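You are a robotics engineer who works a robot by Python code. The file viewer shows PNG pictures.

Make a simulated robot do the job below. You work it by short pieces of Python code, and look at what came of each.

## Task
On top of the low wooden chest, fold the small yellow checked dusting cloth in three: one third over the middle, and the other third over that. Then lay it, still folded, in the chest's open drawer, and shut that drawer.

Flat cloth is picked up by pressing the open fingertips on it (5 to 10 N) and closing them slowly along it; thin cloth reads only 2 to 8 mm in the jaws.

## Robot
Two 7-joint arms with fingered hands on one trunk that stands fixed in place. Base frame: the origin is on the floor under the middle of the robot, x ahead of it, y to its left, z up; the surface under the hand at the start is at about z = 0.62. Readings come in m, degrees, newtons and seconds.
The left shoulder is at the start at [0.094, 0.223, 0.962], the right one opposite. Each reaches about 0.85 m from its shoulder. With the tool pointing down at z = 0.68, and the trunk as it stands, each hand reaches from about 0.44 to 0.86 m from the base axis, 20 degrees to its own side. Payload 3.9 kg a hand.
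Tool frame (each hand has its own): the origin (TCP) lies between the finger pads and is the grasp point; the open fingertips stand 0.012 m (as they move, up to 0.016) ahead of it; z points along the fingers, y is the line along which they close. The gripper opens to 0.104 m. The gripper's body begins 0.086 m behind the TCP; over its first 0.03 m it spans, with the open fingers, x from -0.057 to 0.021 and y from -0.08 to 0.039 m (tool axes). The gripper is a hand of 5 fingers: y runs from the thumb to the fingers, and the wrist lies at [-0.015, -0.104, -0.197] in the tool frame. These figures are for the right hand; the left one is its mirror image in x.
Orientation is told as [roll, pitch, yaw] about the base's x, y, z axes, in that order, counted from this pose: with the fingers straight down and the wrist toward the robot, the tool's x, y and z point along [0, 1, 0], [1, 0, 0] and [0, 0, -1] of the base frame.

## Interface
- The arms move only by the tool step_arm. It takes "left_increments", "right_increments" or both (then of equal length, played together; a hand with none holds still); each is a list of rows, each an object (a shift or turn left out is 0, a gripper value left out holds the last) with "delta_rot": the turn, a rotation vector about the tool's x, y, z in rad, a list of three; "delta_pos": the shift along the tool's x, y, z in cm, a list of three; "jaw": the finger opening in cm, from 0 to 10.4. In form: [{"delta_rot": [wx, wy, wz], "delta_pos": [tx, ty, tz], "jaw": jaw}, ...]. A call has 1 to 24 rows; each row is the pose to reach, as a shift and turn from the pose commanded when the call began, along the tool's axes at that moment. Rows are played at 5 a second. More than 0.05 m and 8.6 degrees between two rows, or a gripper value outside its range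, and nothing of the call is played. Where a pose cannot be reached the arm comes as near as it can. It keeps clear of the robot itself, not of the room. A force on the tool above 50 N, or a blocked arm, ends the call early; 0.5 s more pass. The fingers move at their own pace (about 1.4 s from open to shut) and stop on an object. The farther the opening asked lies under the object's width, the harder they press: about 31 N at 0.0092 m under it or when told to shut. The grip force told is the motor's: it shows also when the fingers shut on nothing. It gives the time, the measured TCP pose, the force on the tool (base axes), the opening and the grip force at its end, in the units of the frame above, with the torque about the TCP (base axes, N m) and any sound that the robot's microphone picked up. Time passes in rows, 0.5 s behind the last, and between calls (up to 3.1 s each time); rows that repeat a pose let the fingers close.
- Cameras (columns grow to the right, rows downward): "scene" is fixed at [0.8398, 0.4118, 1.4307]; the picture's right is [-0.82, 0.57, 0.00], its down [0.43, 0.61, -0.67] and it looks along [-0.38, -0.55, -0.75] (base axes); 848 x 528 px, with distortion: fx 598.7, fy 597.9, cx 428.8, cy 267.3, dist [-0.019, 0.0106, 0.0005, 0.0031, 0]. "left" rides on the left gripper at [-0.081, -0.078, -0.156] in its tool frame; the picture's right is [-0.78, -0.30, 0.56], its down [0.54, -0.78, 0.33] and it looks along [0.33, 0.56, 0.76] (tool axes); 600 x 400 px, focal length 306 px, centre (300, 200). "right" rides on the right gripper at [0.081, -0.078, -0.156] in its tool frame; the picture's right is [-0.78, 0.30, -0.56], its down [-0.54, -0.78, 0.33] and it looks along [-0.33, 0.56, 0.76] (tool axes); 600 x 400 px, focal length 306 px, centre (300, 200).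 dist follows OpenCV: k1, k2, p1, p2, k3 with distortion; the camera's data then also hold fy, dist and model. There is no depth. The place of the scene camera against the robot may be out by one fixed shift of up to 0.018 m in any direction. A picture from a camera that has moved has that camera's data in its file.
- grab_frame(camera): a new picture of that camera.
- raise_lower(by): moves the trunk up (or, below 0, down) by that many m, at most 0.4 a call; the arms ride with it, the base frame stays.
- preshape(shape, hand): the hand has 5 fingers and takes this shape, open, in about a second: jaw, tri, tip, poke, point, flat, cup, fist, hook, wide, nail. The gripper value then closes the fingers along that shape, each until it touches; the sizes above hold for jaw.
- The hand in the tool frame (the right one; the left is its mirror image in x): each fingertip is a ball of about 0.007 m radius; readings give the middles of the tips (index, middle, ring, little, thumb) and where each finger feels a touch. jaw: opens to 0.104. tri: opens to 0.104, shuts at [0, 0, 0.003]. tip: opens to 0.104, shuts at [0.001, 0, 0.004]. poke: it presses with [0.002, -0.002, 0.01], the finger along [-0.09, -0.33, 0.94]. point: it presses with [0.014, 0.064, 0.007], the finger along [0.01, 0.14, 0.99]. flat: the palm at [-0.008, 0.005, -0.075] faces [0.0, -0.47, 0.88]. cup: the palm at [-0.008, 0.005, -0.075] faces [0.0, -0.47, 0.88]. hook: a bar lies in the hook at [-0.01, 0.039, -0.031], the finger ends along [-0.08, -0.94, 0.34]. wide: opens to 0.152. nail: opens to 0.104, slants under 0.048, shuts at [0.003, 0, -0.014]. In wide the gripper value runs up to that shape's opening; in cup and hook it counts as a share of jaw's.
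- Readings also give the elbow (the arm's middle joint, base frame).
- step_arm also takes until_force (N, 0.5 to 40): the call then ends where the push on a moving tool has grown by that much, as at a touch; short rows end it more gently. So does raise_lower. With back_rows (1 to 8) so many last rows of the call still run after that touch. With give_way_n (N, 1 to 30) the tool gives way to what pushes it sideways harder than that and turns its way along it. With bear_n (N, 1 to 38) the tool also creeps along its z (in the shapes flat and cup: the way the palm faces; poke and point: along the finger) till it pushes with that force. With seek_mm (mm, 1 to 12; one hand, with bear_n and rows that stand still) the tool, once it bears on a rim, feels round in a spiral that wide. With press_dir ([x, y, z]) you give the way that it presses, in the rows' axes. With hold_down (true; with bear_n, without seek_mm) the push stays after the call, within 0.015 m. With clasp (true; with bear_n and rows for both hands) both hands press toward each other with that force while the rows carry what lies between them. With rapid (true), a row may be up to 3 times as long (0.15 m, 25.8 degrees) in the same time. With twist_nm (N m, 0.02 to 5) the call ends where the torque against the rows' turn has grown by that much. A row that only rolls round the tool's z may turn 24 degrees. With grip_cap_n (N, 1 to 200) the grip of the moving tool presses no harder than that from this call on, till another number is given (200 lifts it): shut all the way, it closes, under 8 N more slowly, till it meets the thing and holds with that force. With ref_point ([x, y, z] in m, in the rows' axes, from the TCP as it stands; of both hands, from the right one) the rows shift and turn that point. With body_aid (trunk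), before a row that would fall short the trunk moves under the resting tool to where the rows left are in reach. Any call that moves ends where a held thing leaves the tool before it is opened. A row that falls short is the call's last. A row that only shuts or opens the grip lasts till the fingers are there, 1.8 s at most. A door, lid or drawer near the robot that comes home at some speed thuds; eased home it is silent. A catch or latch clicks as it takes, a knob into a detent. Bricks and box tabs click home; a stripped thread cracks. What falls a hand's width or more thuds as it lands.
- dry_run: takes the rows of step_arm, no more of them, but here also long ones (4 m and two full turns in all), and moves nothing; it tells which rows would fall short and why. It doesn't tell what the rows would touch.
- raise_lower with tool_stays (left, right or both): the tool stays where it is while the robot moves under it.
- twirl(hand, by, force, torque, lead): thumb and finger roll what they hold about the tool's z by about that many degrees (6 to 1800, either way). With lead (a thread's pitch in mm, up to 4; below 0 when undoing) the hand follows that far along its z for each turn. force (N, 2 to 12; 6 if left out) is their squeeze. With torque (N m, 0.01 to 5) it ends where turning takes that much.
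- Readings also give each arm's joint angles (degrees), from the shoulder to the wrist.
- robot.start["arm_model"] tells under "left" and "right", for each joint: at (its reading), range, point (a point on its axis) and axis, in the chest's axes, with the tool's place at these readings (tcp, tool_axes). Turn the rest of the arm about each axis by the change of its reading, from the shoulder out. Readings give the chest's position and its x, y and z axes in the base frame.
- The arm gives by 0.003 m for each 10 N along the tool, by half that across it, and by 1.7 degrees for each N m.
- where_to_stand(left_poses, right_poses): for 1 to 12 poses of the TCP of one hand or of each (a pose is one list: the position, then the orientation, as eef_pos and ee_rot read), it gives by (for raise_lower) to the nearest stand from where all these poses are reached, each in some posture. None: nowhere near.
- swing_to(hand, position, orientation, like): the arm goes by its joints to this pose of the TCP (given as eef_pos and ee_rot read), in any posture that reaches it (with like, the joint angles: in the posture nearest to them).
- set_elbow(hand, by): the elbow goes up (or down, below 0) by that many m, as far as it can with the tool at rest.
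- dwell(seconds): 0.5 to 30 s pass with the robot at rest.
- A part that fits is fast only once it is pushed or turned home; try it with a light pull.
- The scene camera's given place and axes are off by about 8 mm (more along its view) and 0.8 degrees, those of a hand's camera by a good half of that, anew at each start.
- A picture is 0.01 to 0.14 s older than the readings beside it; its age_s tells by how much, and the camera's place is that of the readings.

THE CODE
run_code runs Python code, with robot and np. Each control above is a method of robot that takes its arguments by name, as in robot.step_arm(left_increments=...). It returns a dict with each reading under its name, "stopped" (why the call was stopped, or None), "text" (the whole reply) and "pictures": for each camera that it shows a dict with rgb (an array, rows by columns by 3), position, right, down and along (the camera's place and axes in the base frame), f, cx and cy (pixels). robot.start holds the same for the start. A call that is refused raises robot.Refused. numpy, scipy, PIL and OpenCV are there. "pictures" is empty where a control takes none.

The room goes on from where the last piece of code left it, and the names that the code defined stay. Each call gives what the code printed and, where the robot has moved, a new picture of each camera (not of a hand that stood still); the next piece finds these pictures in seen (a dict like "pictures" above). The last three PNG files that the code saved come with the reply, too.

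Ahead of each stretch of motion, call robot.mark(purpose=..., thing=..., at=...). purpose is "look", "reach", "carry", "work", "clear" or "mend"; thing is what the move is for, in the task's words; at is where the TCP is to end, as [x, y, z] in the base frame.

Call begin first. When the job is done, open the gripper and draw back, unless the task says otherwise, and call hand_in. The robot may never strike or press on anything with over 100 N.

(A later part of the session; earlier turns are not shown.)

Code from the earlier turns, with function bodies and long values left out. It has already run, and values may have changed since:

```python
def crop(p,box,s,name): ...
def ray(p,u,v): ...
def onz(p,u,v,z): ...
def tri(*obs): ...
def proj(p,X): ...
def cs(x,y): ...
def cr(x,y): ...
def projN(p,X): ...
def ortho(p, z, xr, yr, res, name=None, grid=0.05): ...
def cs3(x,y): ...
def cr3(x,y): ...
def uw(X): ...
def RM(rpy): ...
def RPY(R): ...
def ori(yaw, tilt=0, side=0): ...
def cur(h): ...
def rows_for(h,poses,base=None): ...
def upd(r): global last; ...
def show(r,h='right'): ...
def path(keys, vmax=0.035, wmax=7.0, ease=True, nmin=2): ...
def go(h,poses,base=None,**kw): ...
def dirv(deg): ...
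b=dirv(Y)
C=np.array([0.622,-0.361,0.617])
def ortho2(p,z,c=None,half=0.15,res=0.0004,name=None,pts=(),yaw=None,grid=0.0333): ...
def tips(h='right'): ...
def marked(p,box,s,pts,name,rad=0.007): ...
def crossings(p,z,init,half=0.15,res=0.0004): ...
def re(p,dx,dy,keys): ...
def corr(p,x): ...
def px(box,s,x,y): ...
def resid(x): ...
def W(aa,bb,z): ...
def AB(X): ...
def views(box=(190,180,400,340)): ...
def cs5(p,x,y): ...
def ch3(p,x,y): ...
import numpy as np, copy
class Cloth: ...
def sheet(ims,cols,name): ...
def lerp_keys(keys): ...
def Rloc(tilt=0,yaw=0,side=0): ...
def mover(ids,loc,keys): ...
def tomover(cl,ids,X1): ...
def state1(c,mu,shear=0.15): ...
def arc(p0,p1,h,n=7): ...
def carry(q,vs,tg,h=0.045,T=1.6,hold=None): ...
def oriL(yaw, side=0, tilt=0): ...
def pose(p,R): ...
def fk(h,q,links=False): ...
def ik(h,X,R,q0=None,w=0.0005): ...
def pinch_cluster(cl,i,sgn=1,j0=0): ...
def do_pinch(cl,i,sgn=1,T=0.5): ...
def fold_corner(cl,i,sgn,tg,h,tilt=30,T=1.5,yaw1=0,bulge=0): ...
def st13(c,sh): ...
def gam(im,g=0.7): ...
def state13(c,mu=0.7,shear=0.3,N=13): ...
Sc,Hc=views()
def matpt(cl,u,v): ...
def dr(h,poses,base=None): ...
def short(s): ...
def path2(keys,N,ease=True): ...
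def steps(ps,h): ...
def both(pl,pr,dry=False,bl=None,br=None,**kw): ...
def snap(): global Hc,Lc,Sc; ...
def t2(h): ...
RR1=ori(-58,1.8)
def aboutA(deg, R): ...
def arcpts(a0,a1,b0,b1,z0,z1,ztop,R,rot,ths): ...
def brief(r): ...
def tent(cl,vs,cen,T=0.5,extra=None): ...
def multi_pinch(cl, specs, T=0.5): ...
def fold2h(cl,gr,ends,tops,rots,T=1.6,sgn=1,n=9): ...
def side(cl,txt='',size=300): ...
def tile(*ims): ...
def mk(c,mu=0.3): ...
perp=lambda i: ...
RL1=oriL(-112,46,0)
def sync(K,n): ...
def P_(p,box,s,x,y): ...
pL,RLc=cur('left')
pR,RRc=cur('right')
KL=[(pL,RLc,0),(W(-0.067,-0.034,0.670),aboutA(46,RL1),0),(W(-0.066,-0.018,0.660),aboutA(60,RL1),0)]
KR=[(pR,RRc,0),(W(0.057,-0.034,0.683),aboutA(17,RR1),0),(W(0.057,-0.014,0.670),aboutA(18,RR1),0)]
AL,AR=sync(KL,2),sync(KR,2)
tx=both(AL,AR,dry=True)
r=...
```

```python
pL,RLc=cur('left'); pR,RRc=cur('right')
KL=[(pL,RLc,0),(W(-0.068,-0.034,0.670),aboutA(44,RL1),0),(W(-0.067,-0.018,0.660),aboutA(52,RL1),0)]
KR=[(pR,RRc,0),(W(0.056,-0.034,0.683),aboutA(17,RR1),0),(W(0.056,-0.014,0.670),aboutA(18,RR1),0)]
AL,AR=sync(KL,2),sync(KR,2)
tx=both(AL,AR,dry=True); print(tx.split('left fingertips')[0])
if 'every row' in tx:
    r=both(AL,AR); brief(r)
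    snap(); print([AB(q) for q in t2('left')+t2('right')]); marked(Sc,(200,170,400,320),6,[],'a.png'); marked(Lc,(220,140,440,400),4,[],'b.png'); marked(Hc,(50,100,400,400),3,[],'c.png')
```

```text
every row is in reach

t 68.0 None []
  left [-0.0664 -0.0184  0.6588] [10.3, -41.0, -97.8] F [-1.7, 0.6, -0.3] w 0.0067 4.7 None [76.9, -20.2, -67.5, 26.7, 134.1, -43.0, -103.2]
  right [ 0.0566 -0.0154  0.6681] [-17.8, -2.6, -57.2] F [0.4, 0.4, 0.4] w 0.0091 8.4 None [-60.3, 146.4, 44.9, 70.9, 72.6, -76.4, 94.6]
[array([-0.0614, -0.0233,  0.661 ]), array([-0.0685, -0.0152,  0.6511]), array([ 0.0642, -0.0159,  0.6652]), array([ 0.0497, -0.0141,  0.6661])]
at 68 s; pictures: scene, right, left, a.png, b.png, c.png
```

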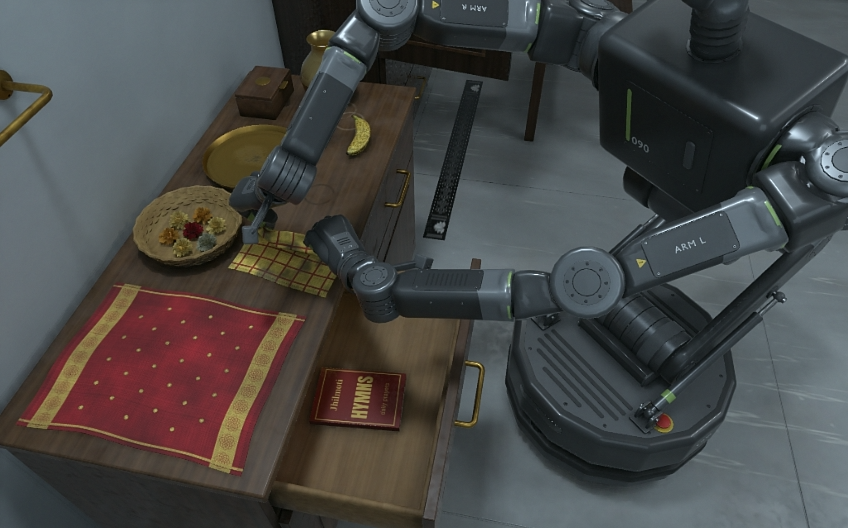

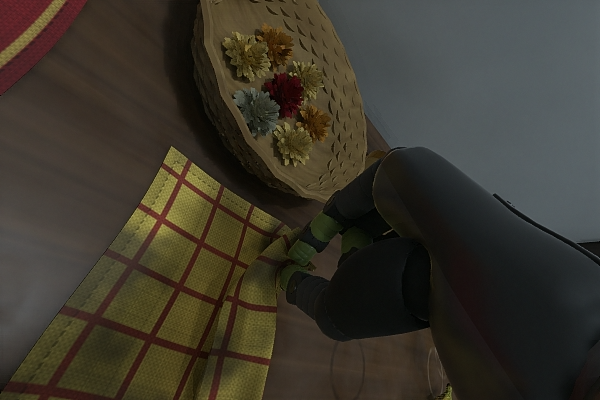

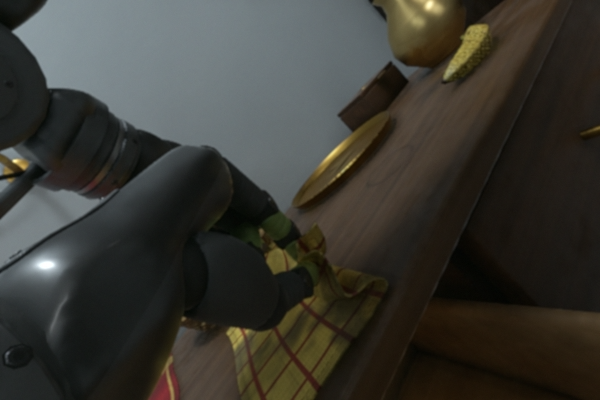

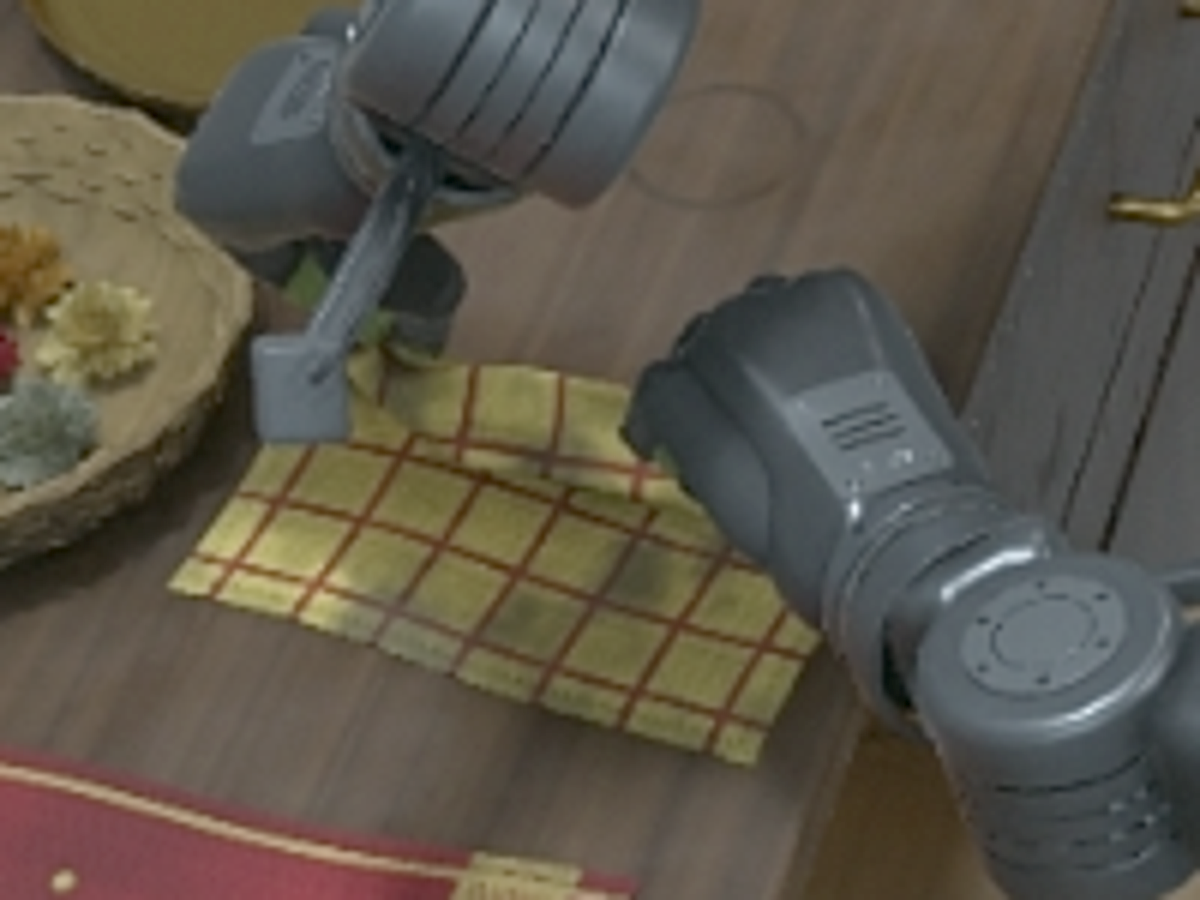

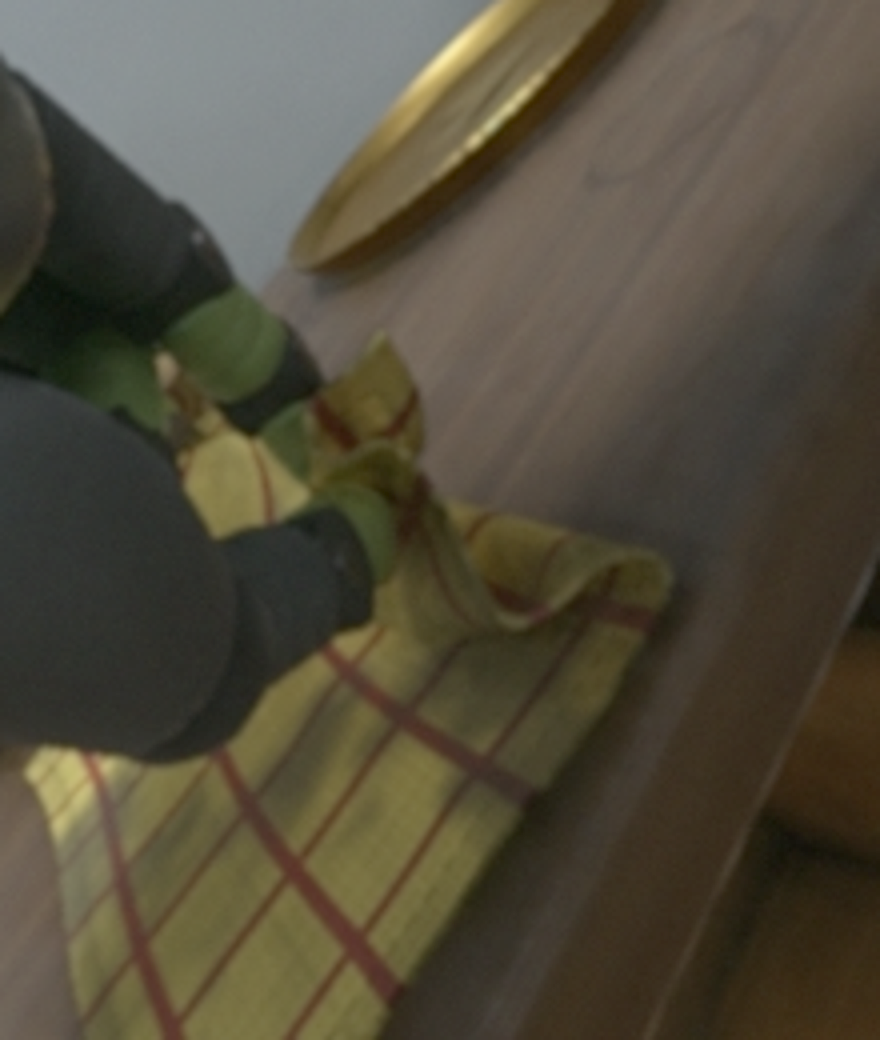

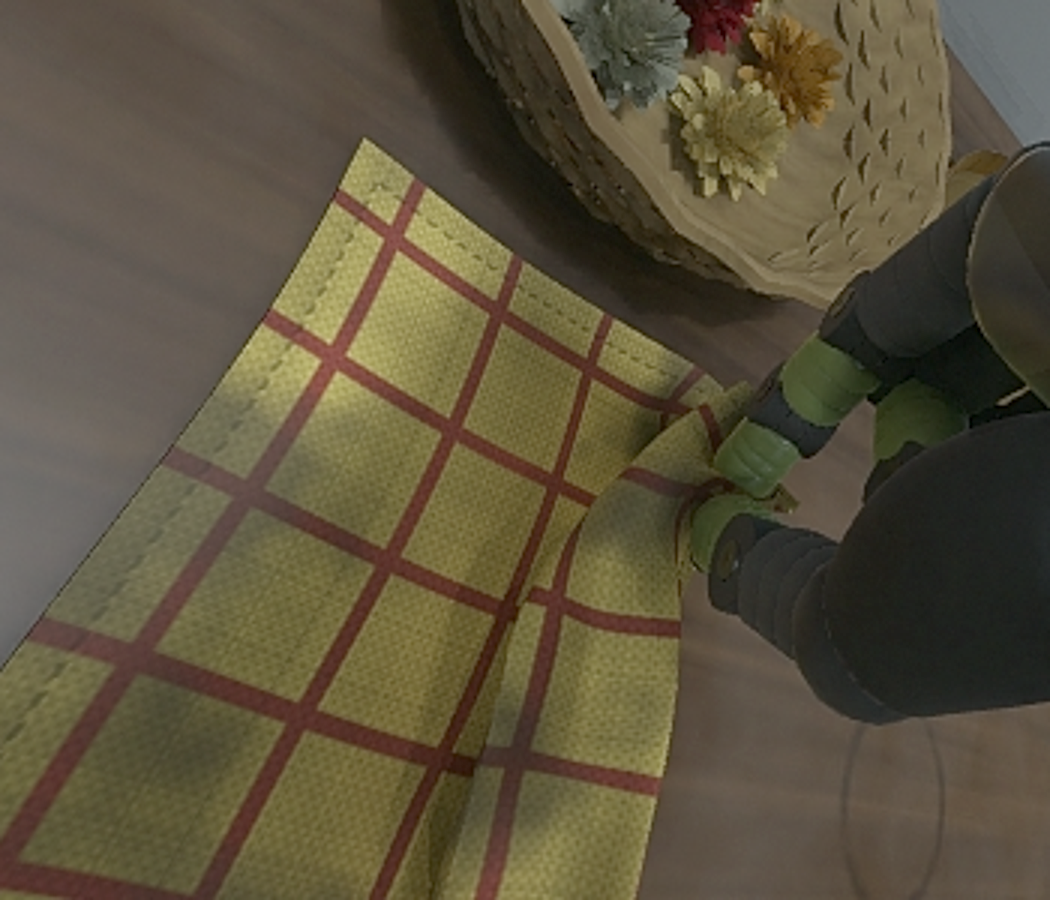

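```python
robot.mark(purpose='mend',thing='yellow checked dusting cloth',at=W(0.056,-0.121,0.638).tolist())
pL,RLc=cur('left'); pR,RRc=cur('right')
RL2=oriL(-114,49,0)
KL=[(pL,RLc,0),(W(-0.068,-0.050,0.672),aboutA(33,RL1),0),(W(-0.070,-0.082,0.664),aboutA(15,RL2),0),(W(-0.071,-0.102,0.641),RL2,0)]
KR=[(pR,RRc,0),(W(0.055,-0.056,0.682),aboutA(12,RR1),0),(W(0.054,-0.097,0.668),aboutA(2,RR1),0),(W(0.053,-0.121,0.638),aboutA(-5,RR1),0)]
AL,AR=sync(KL,3),sync(KR,3)
tx=both(AL,AR,dry=True); print(tx.split('left fingertips')[0],steps(AL,'left'),[round(float(np.linalg.norm(x[0]-y[0])),3) for x,y in zip(AL,AR)])
if 'every row' in tx:
    r=both(AL,AR); brief(r)
    snap(); print([AB(q) for q in t2('left')+t2('right')]); marked(Sc,(200,170,400,320),6,[],'a.png'); gam(ortho2(Sc,0.623,pts=t2('left')+t2('right'))).save('b.png'); marked(Hc,(50,100,400,400),3,[],'c.png')
```

```text
every row is in reach
 [0.012 6.622] [0.123, 0.123, 0.124, 0.124, 0.124, 0.125, 0.125, 0.125, 0.125]
t 70.9 None []
  left [-0.0701 -0.1014  0.6423] [49.2, 0.1, -113.8] F [0.1, 0.1, 0.0] w 0.0068 4.5 None [80.4, -20.6, -93.0, 61.4, 36.8, -29.2, -29.9]
  right [ 0.0515 -0.1214  0.6387] [5.0, -1.2, -58.2] F [-0.9, -0.8, 0.4] w 0.0091 8.2 None [-51.1, 115.8, 37.3, 102.1, 47.7, -60.9, 117.2]
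[array([-0.0652, -0.1063,  0.6399]), array([-0.0718, -0.0932,  0.6403]), array([ 0.0591, -0.1207,  0.6358]), array([ 0.0446, -0.1193,  0.6374])]
at 71 s; pictures: scene, right, left, a.png, b.png, c.png
```

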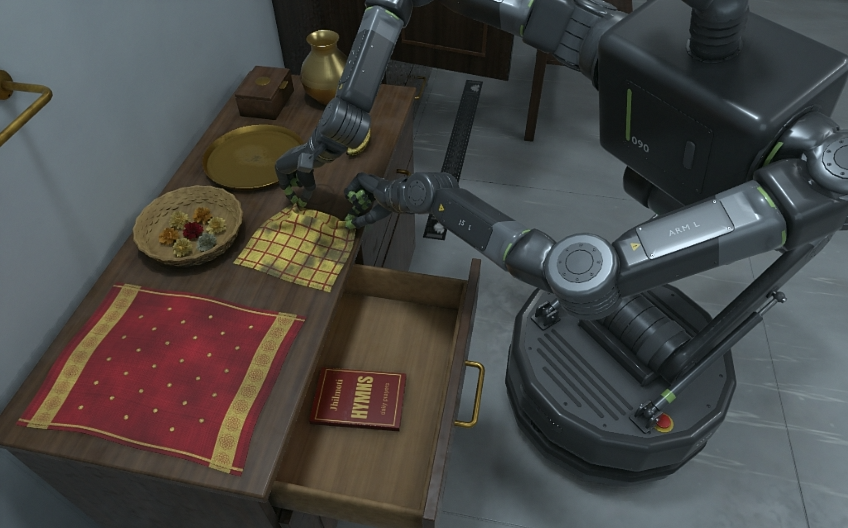

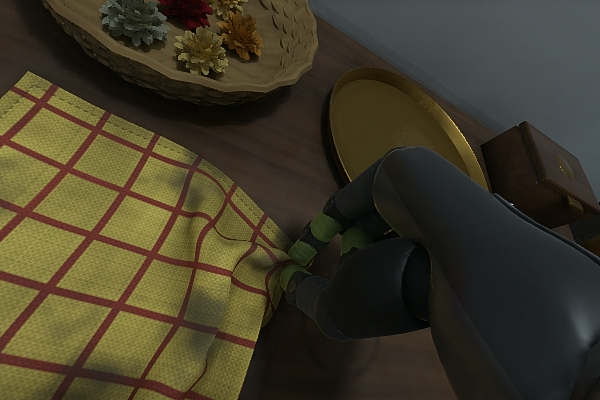

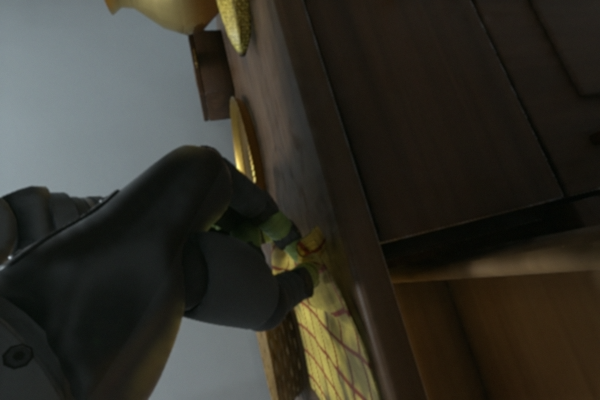

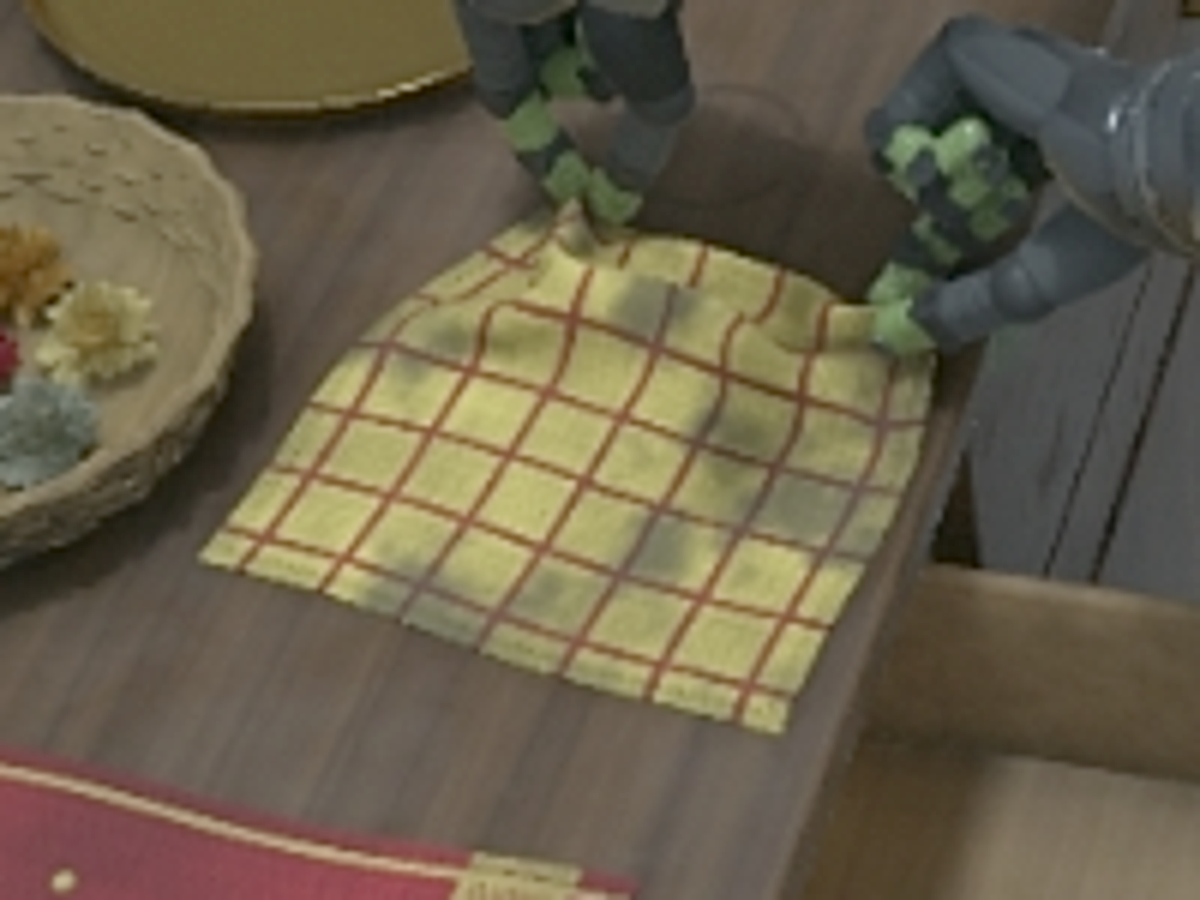

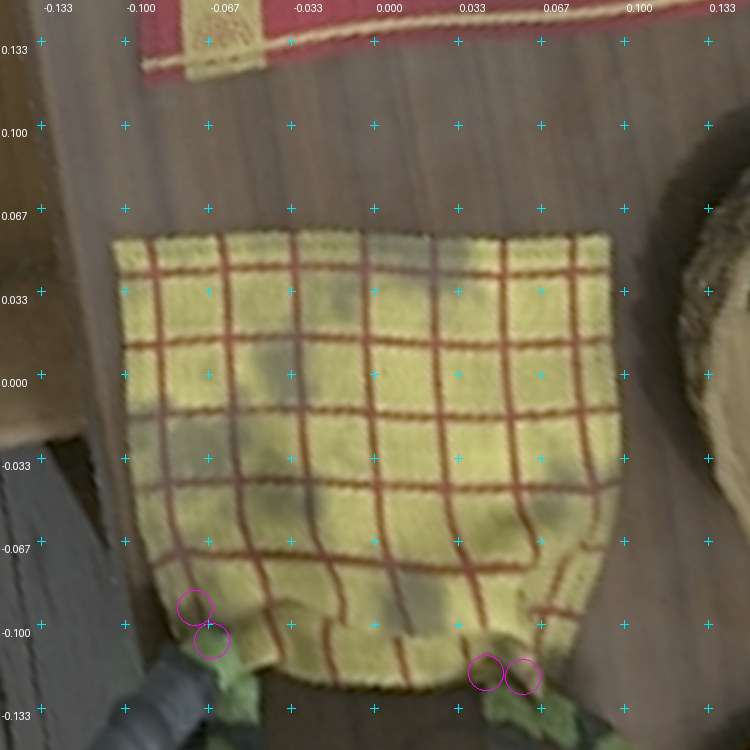

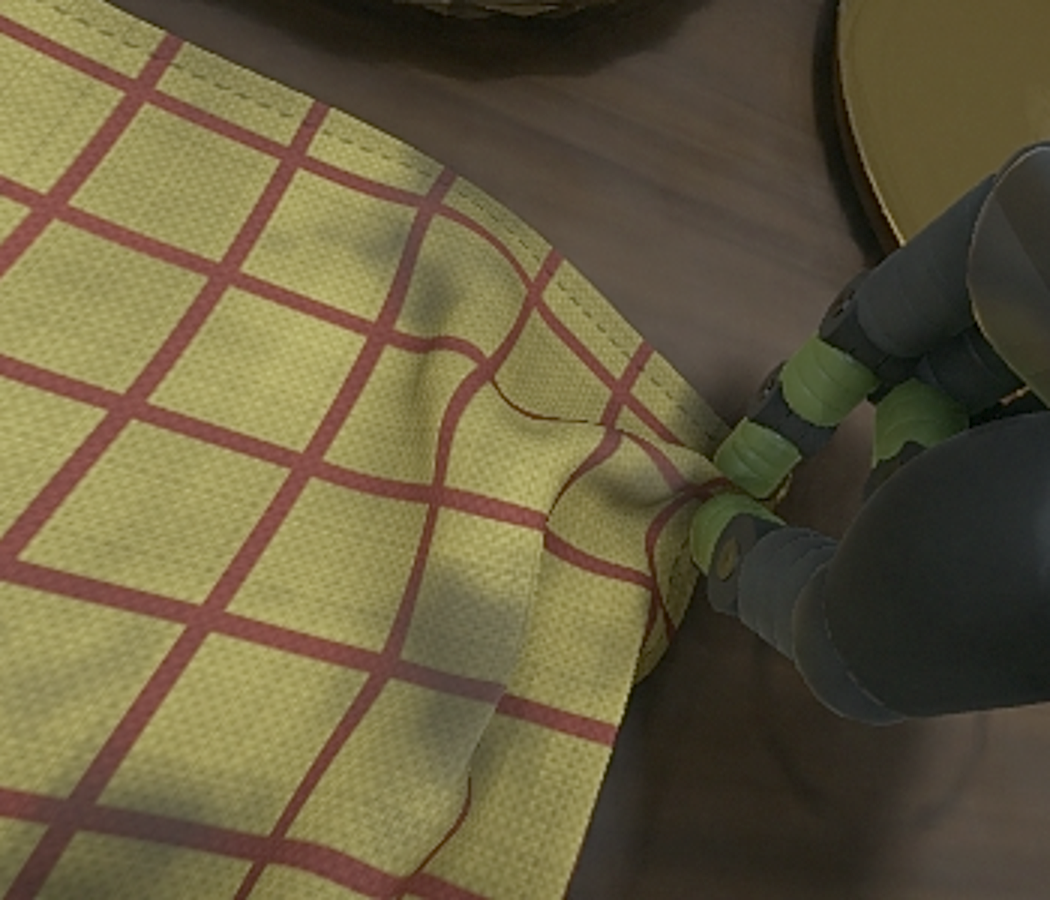

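```python
robot.mark(purpose='mend',thing='yellow checked dusting cloth',at=W(0.062,-0.112,0.66).tolist())
pR,RRc=cur('right')
ps=[(W(0.052,-0.122,0.634),aboutA(-2,RR1),0.0),(W(0.056,-0.123,0.6332),RR1,0.9),(W(0.062,-0.124,0.6332),RR1,2.0),(W(0.067,-0.125,0.6335),RR1,3.0),(W(0.068,-0.124,0.640),RR1,3.0)]
RR2=ori(42,1.8)
ps2=path2([(W(0.068,-0.124,0.640),RR1,3.0),(W(0.066,-0.120,0.664),ori(-40,-8),3.0),(W(0.064,-0.116,0.670),ori(-5,-15),3.0),(W(0.062,-0.112,0.662),RR2,3.0)],16)
tx=dr('right',ps+ps2); print(tx,steps(ps+ps2,'right'))
if 'every row' in tx:
    r=go('right',ps+ps2); brief(r)
    snap(); print([AB(q) for q in t2('left')+t2('right')]); marked(Sc,(200,170,400,320),6,[],'a.png'); gam(ortho2(Hc,0.623,c=C-0.05*b,pts=t2('left')+t2('right'))).save('b.png'); marked(Hc,(50,100,400,400),3,[],'c.png')
```

```text
every row is in reach |  [0.008 8.085]
t 75.7 None []
  left [-0.0699 -0.1011  0.6424] [49.2, 0.1, -113.8] F [-0.4, -0.2, 0.0] w 0.0068 4.2 None [80.5, -20.5, -92.9, 61.5, 36.9, -29.1, -29.9]
  right [ 0.0623 -0.1109  0.6632] [-0.1, -1.7, 42.0] F [-0.5, 0.7, -0.3] w 0.0303 0.0 None [-57.8, 109.1, 48.9, 73.3, 142.6, -43.0, -68.0]
[array([-0.065, -0.106,  0.64 ]), array([-0.0716, -0.0929,  0.6404]), array([ 0.0599, -0.0894,  0.6597]), array([ 0.0648, -0.1334,  0.6587])]
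at 76 s; pictures: scene, right, a.png, b.png, c.png
```

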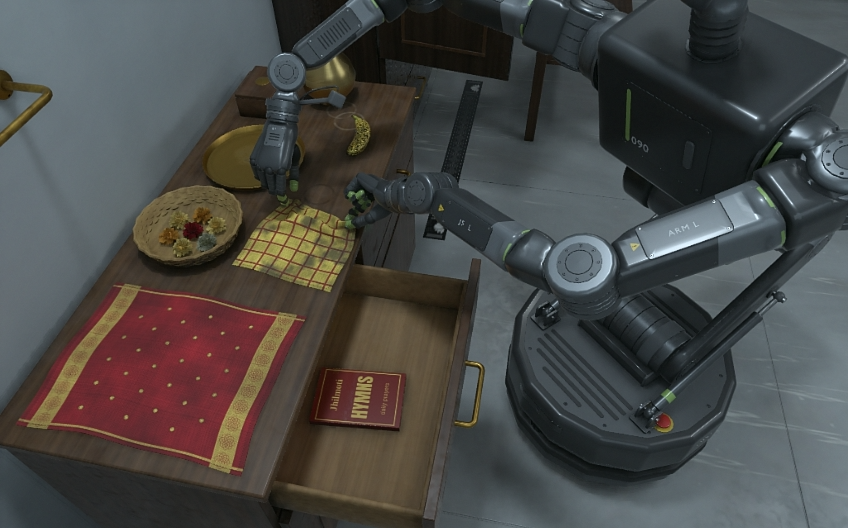

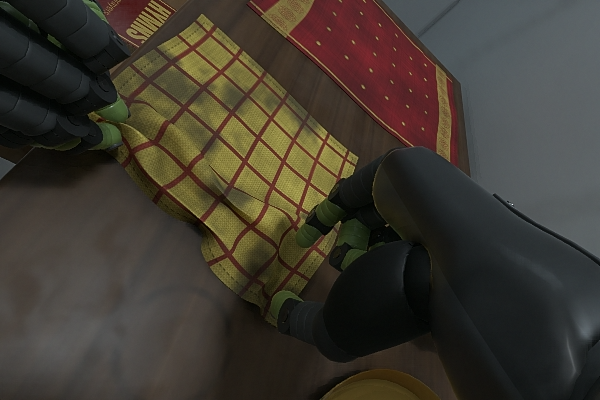

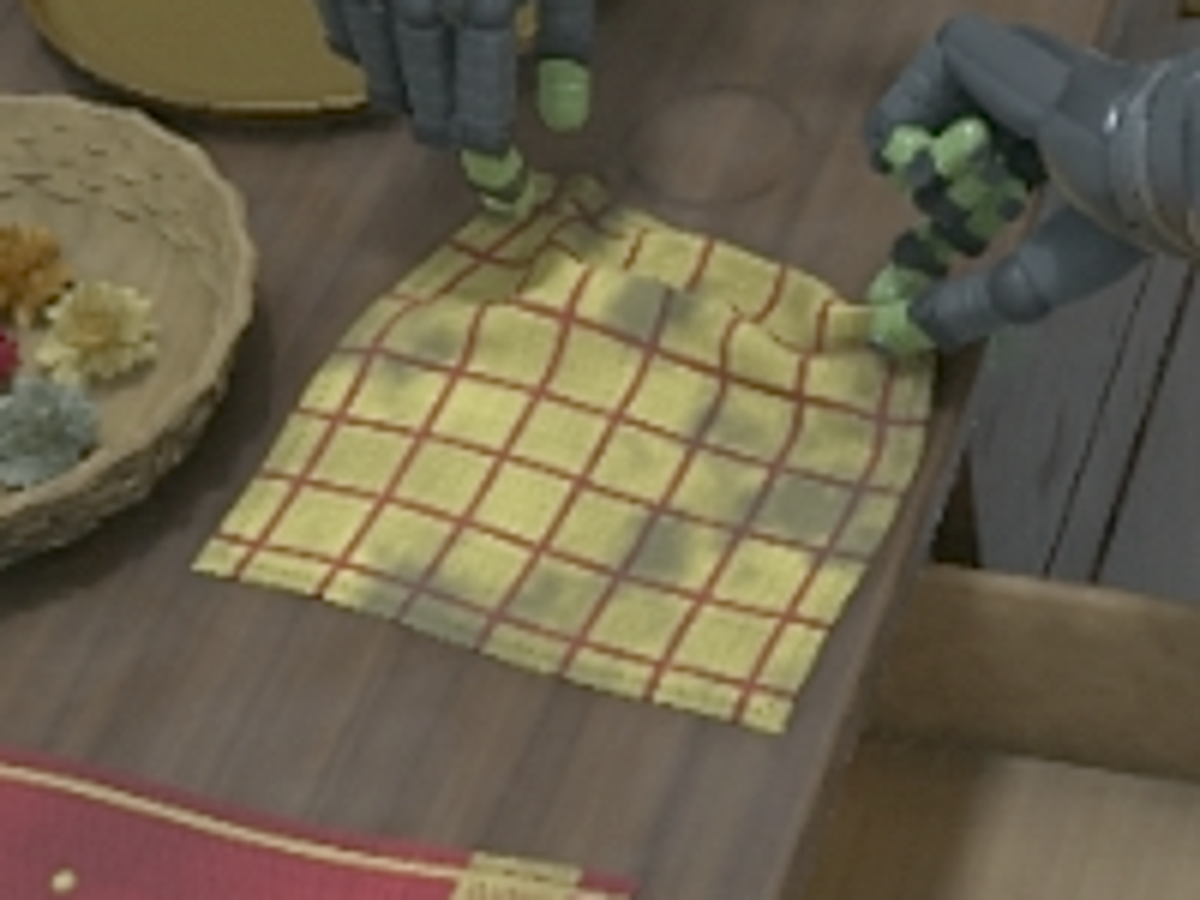

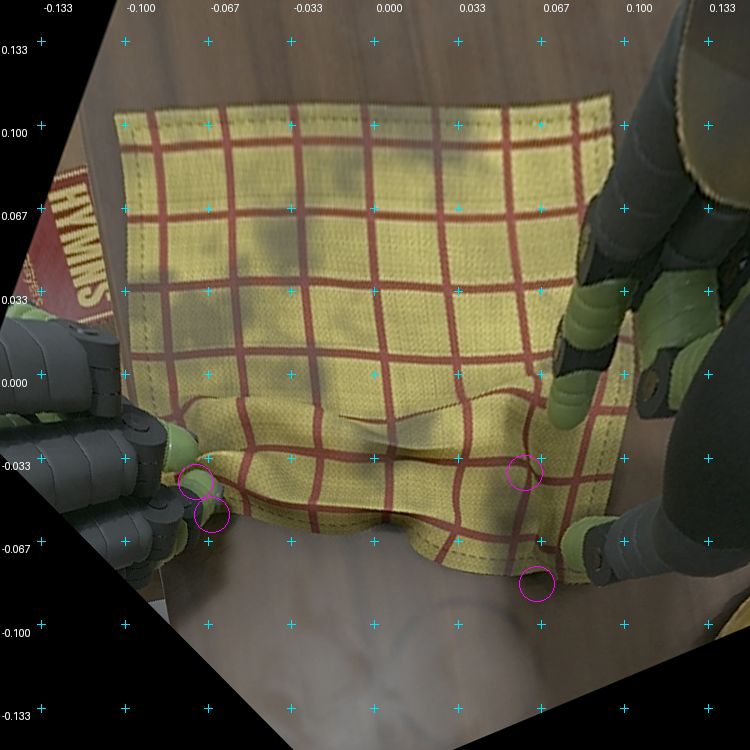

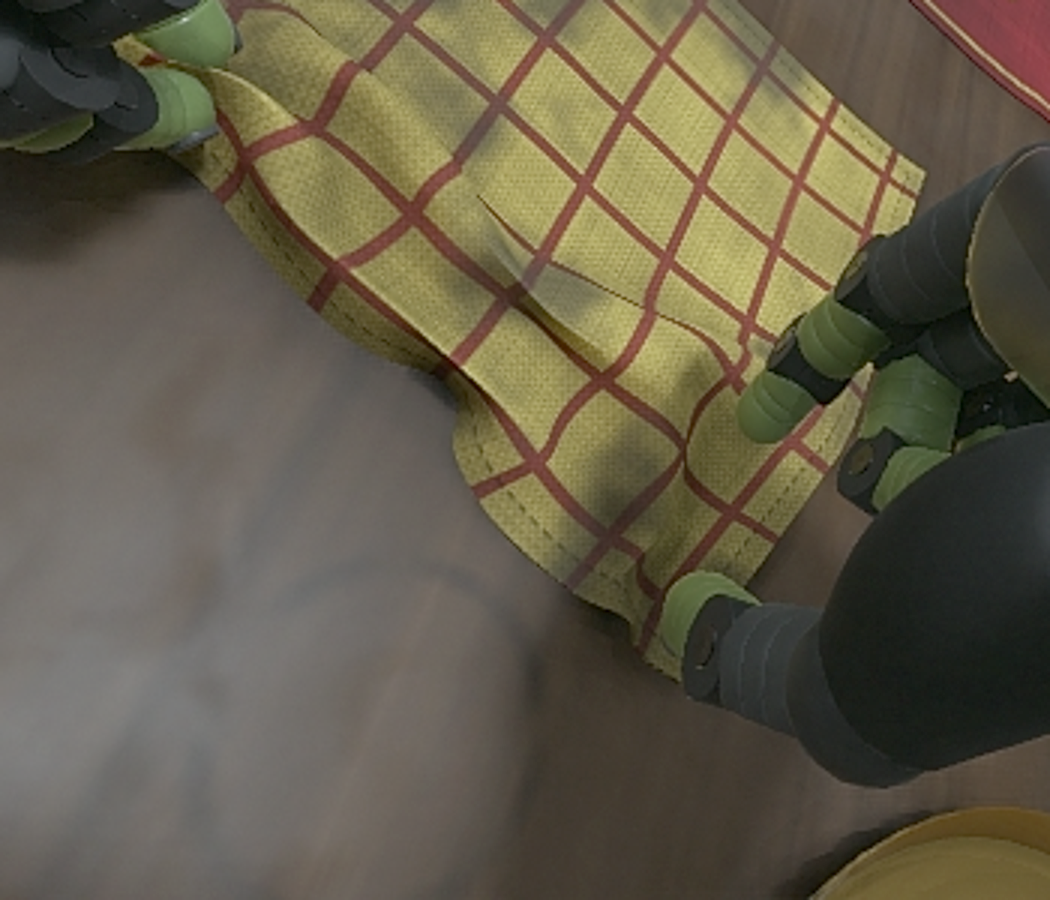

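```python
for k,(s_,h_) in {'(4,4)':((568,316),(650,308)),'(3,4)':((654,350),(545,258)),'(3,3)':((621,414),(585,185)),'(4,3)':((541,393),(668,255)),'(4,6)':((640,234),(538,463)),'(3,6)':((712,243),(455,365)),'(2,6)':((785,270),(338,265)),'(4,5)':((588,268),(603,378)),'(3,5)':((673,285),(517,292)),'(2,5)':((748,320),(413,212)),'(1,5)':((822,335),(318,127)),'(6,5)':((483,258),(730,513)),'(5,4)':((483,310),(735,375))}.items():
    X,e=tri(P_(Sc,(200,170),6,*s_),P_(Hc,(50,100),3,*h_)); print(k,AB(X),e)
marked(Hc,(100,90,340,330),5,[],'a.png'); marked(Sc,(255,190,365,260),10,[],'b.png')
```

```text
(4,4) [ 0.0323 -0.0684  0.6349] [0.0004, 0.0004]
(3,4) [ 0.0052 -0.0713  0.6269] [0.0014, 0.0014]
(3,3) [ 0.0024 -0.0443  0.6243] [0.0011, 0.0011]
(4,3) [ 0.0308 -0.0438  0.6239] [0.0008, 0.0008]
(4,6) [ 0.0313 -0.1146  0.6307] [0.0003, 0.0003]
(3,6) [ 0.0036 -0.1122  0.6383] [0.0009, 0.0009]
(2,6) [-0.0249 -0.1096  0.638 ] [0.0003, 0.0003]
(4,5) [ 0.0343 -0.0903  0.635 ] [0.0023, 0.0023]
(3,5) [ 0.0051 -0.09    0.6387] [0.0002, 0.0002]
(2,5) [-0.0221 -0.0879  0.6344] [0.0005, 0.0005]
(1,5) [-0.0475 -0.0878  0.6366] [0.0017, 0.0017]
(6,5) [ 0.0797 -0.0924  0.6231] [0.0001, 0.0001]
(5,4) [ 0.0616 -0.0645  0.6307] [0.0001, 0.0001]
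at 76 s; pictures: a.png, b.png
```

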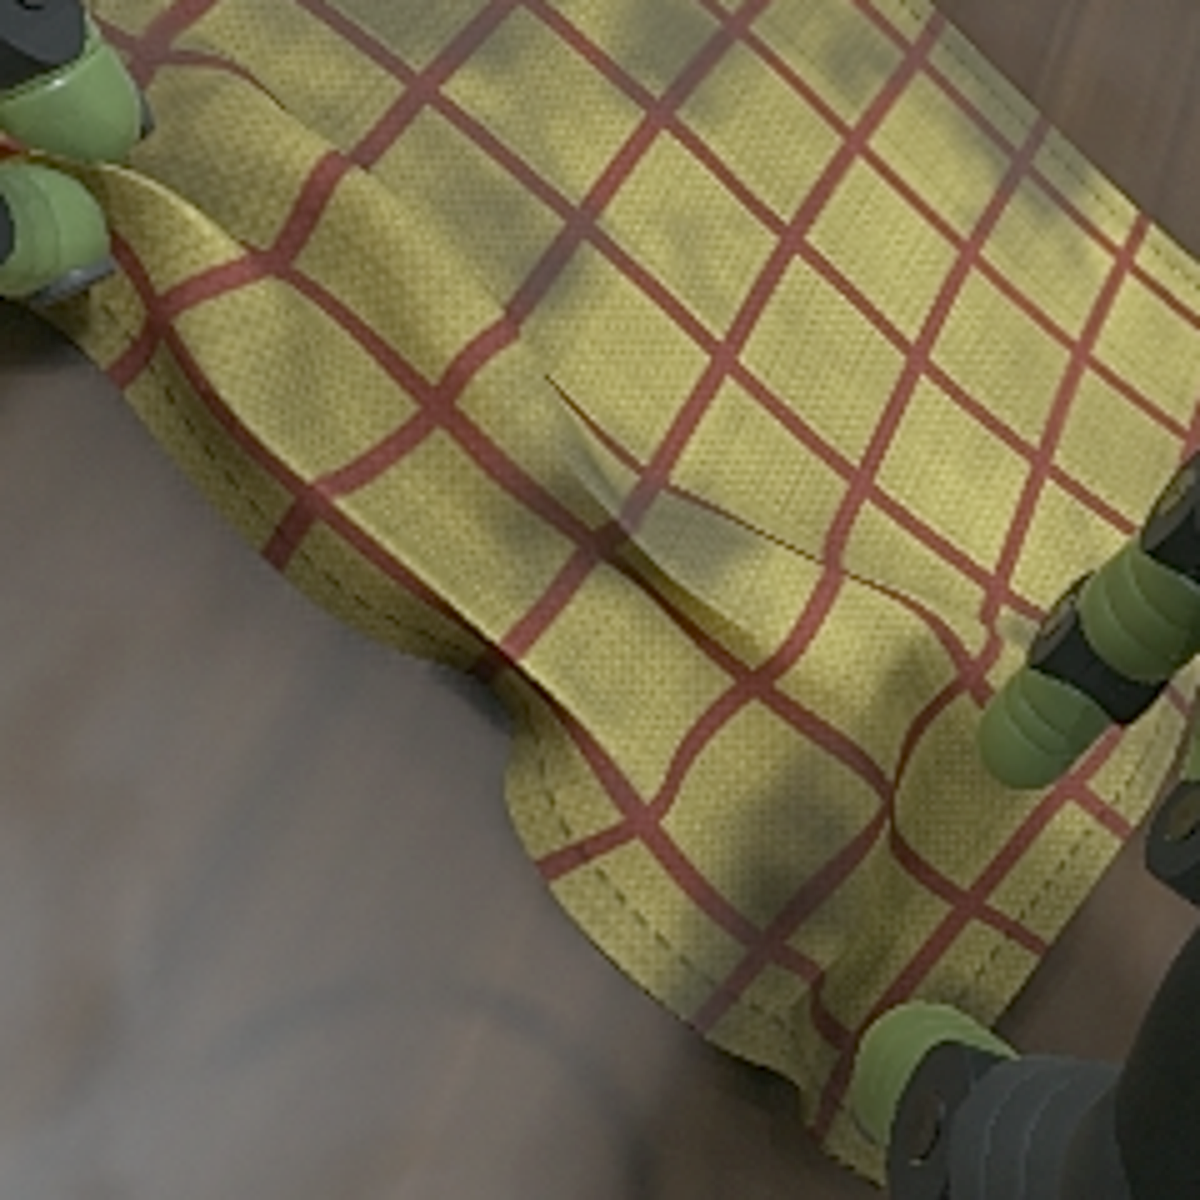

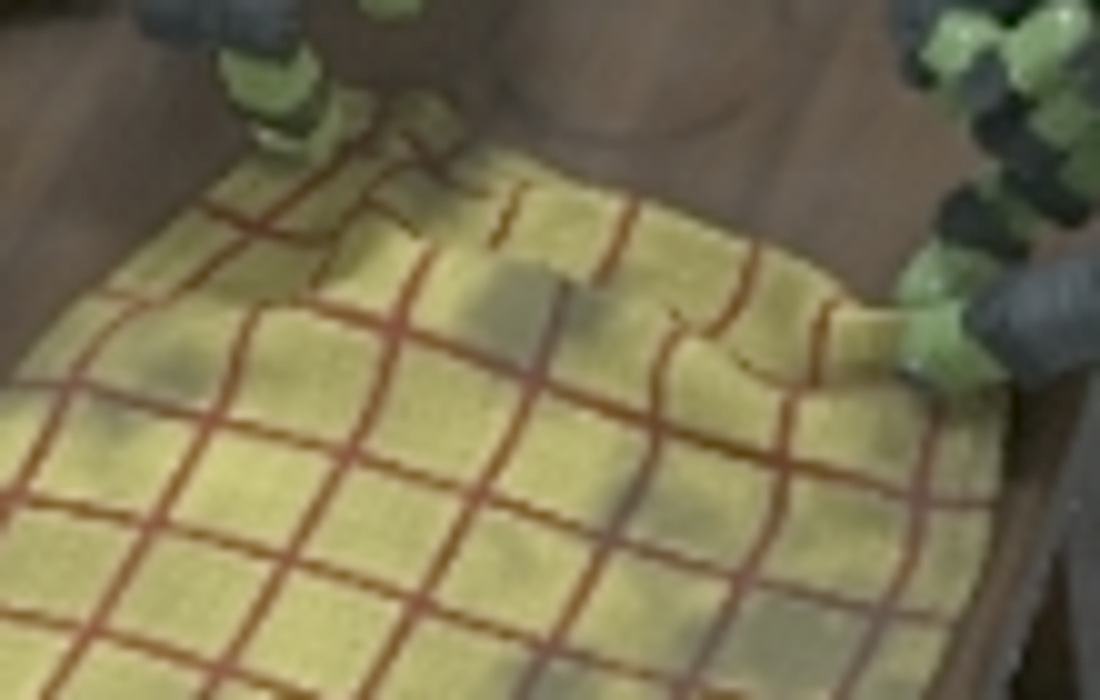

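```python
robot.mark(purpose='mend',thing='yellow checked dusting cloth',at=W(0.05,-0.096,0.632).tolist())
RR2=ori(40,1.8); GR=W(0.050,-0.1035,0.6328)
r=go('right',[(GR+[0.002,-0.004,0.022],RR2,2.8),(GR+[0,0,0.012],RR2,2.8),(GR+[0,0,0.004],RR2,2.8),(GR,RR2,2.8)],grip_cap_n=10); brief(r)
if r['stopped'] is None:
    js=[2.8,2.8,2.8,2.4,2.0,1.6,1.2,0.8,0.4,0,0,0]
    rr=[{'jaw':j,'delta_pos':[0,0.8*(2.8-j)/2.8,0]} for j in js]
    r=upd(robot.step_arm(right_increments=rr,bear_n=6,grip_cap_n=10)); brief(r); print(r['right_fingertips'])
snap(); print([AB(q) for q in t2('left')+t2('right')]); marked(Sc,(200,170,400,320),6,[],'a.png'); gam(ortho2(Hc,0.623,c=C-0.05*b,pts=t2('left')+t2('right'))).save('b.png'); marked(Hc,(50,50,400,350),3,[],'c.png')
```

```text
t 77.0 None []
  left [-0.0701 -0.1014  0.6423] [49.2, 0.1, -113.8] F [0.7, -1.2, -0.6] w 0.0068 4.7 None [80.4, -20.6, -93.0, 61.3, 37.0, -29.1, -30.0]
  right [ 0.051  -0.1029  0.6331] [-0.1, -1.7, 40.3] F [-1.2, 0.0, 3.3] w 0.0283 0.1 None [-62.0, 110.4, 48.9, 75.0, 144.0, -37.0, -67.8]
t 79.6 None []
  left [-0.0701 -0.1017  0.6422] [49.2, 0.1, -113.8] F [0.0, 0.0, -0.3] w 0.0068 4.2 None [80.4, -20.6, -93.0, 61.2, 37.1, -29.0, -30.0]
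  right [ 0.0506 -0.0949  0.63  ] [-0.1, -1.7, 40.3] F [-1.2, -2.1, 5.8] w 0.0156 9.6 None [-63.2, 111.9, 49.5, 73.8, 145.1, -36.5, -68.2]
[[0.002, 0.0076, 0.0019], [-0.0096, -0.0035, -0.0581], [-0.0251, -0.0048, -0.0648], [-0.0369, -0.0059, -0.0699], [0.0011, -0.0074, 0.0001]]
[array([-0.0652, -0.1066,  0.6398]), array([-0.0718, -0.0935,  0.6402]), array([ 0.0479, -0.0875,  0.6283]), array([ 0.0502, -0.1023,  0.6297])]
at 80 s; pictures: scene, right, a.png, b.png, c.png
```

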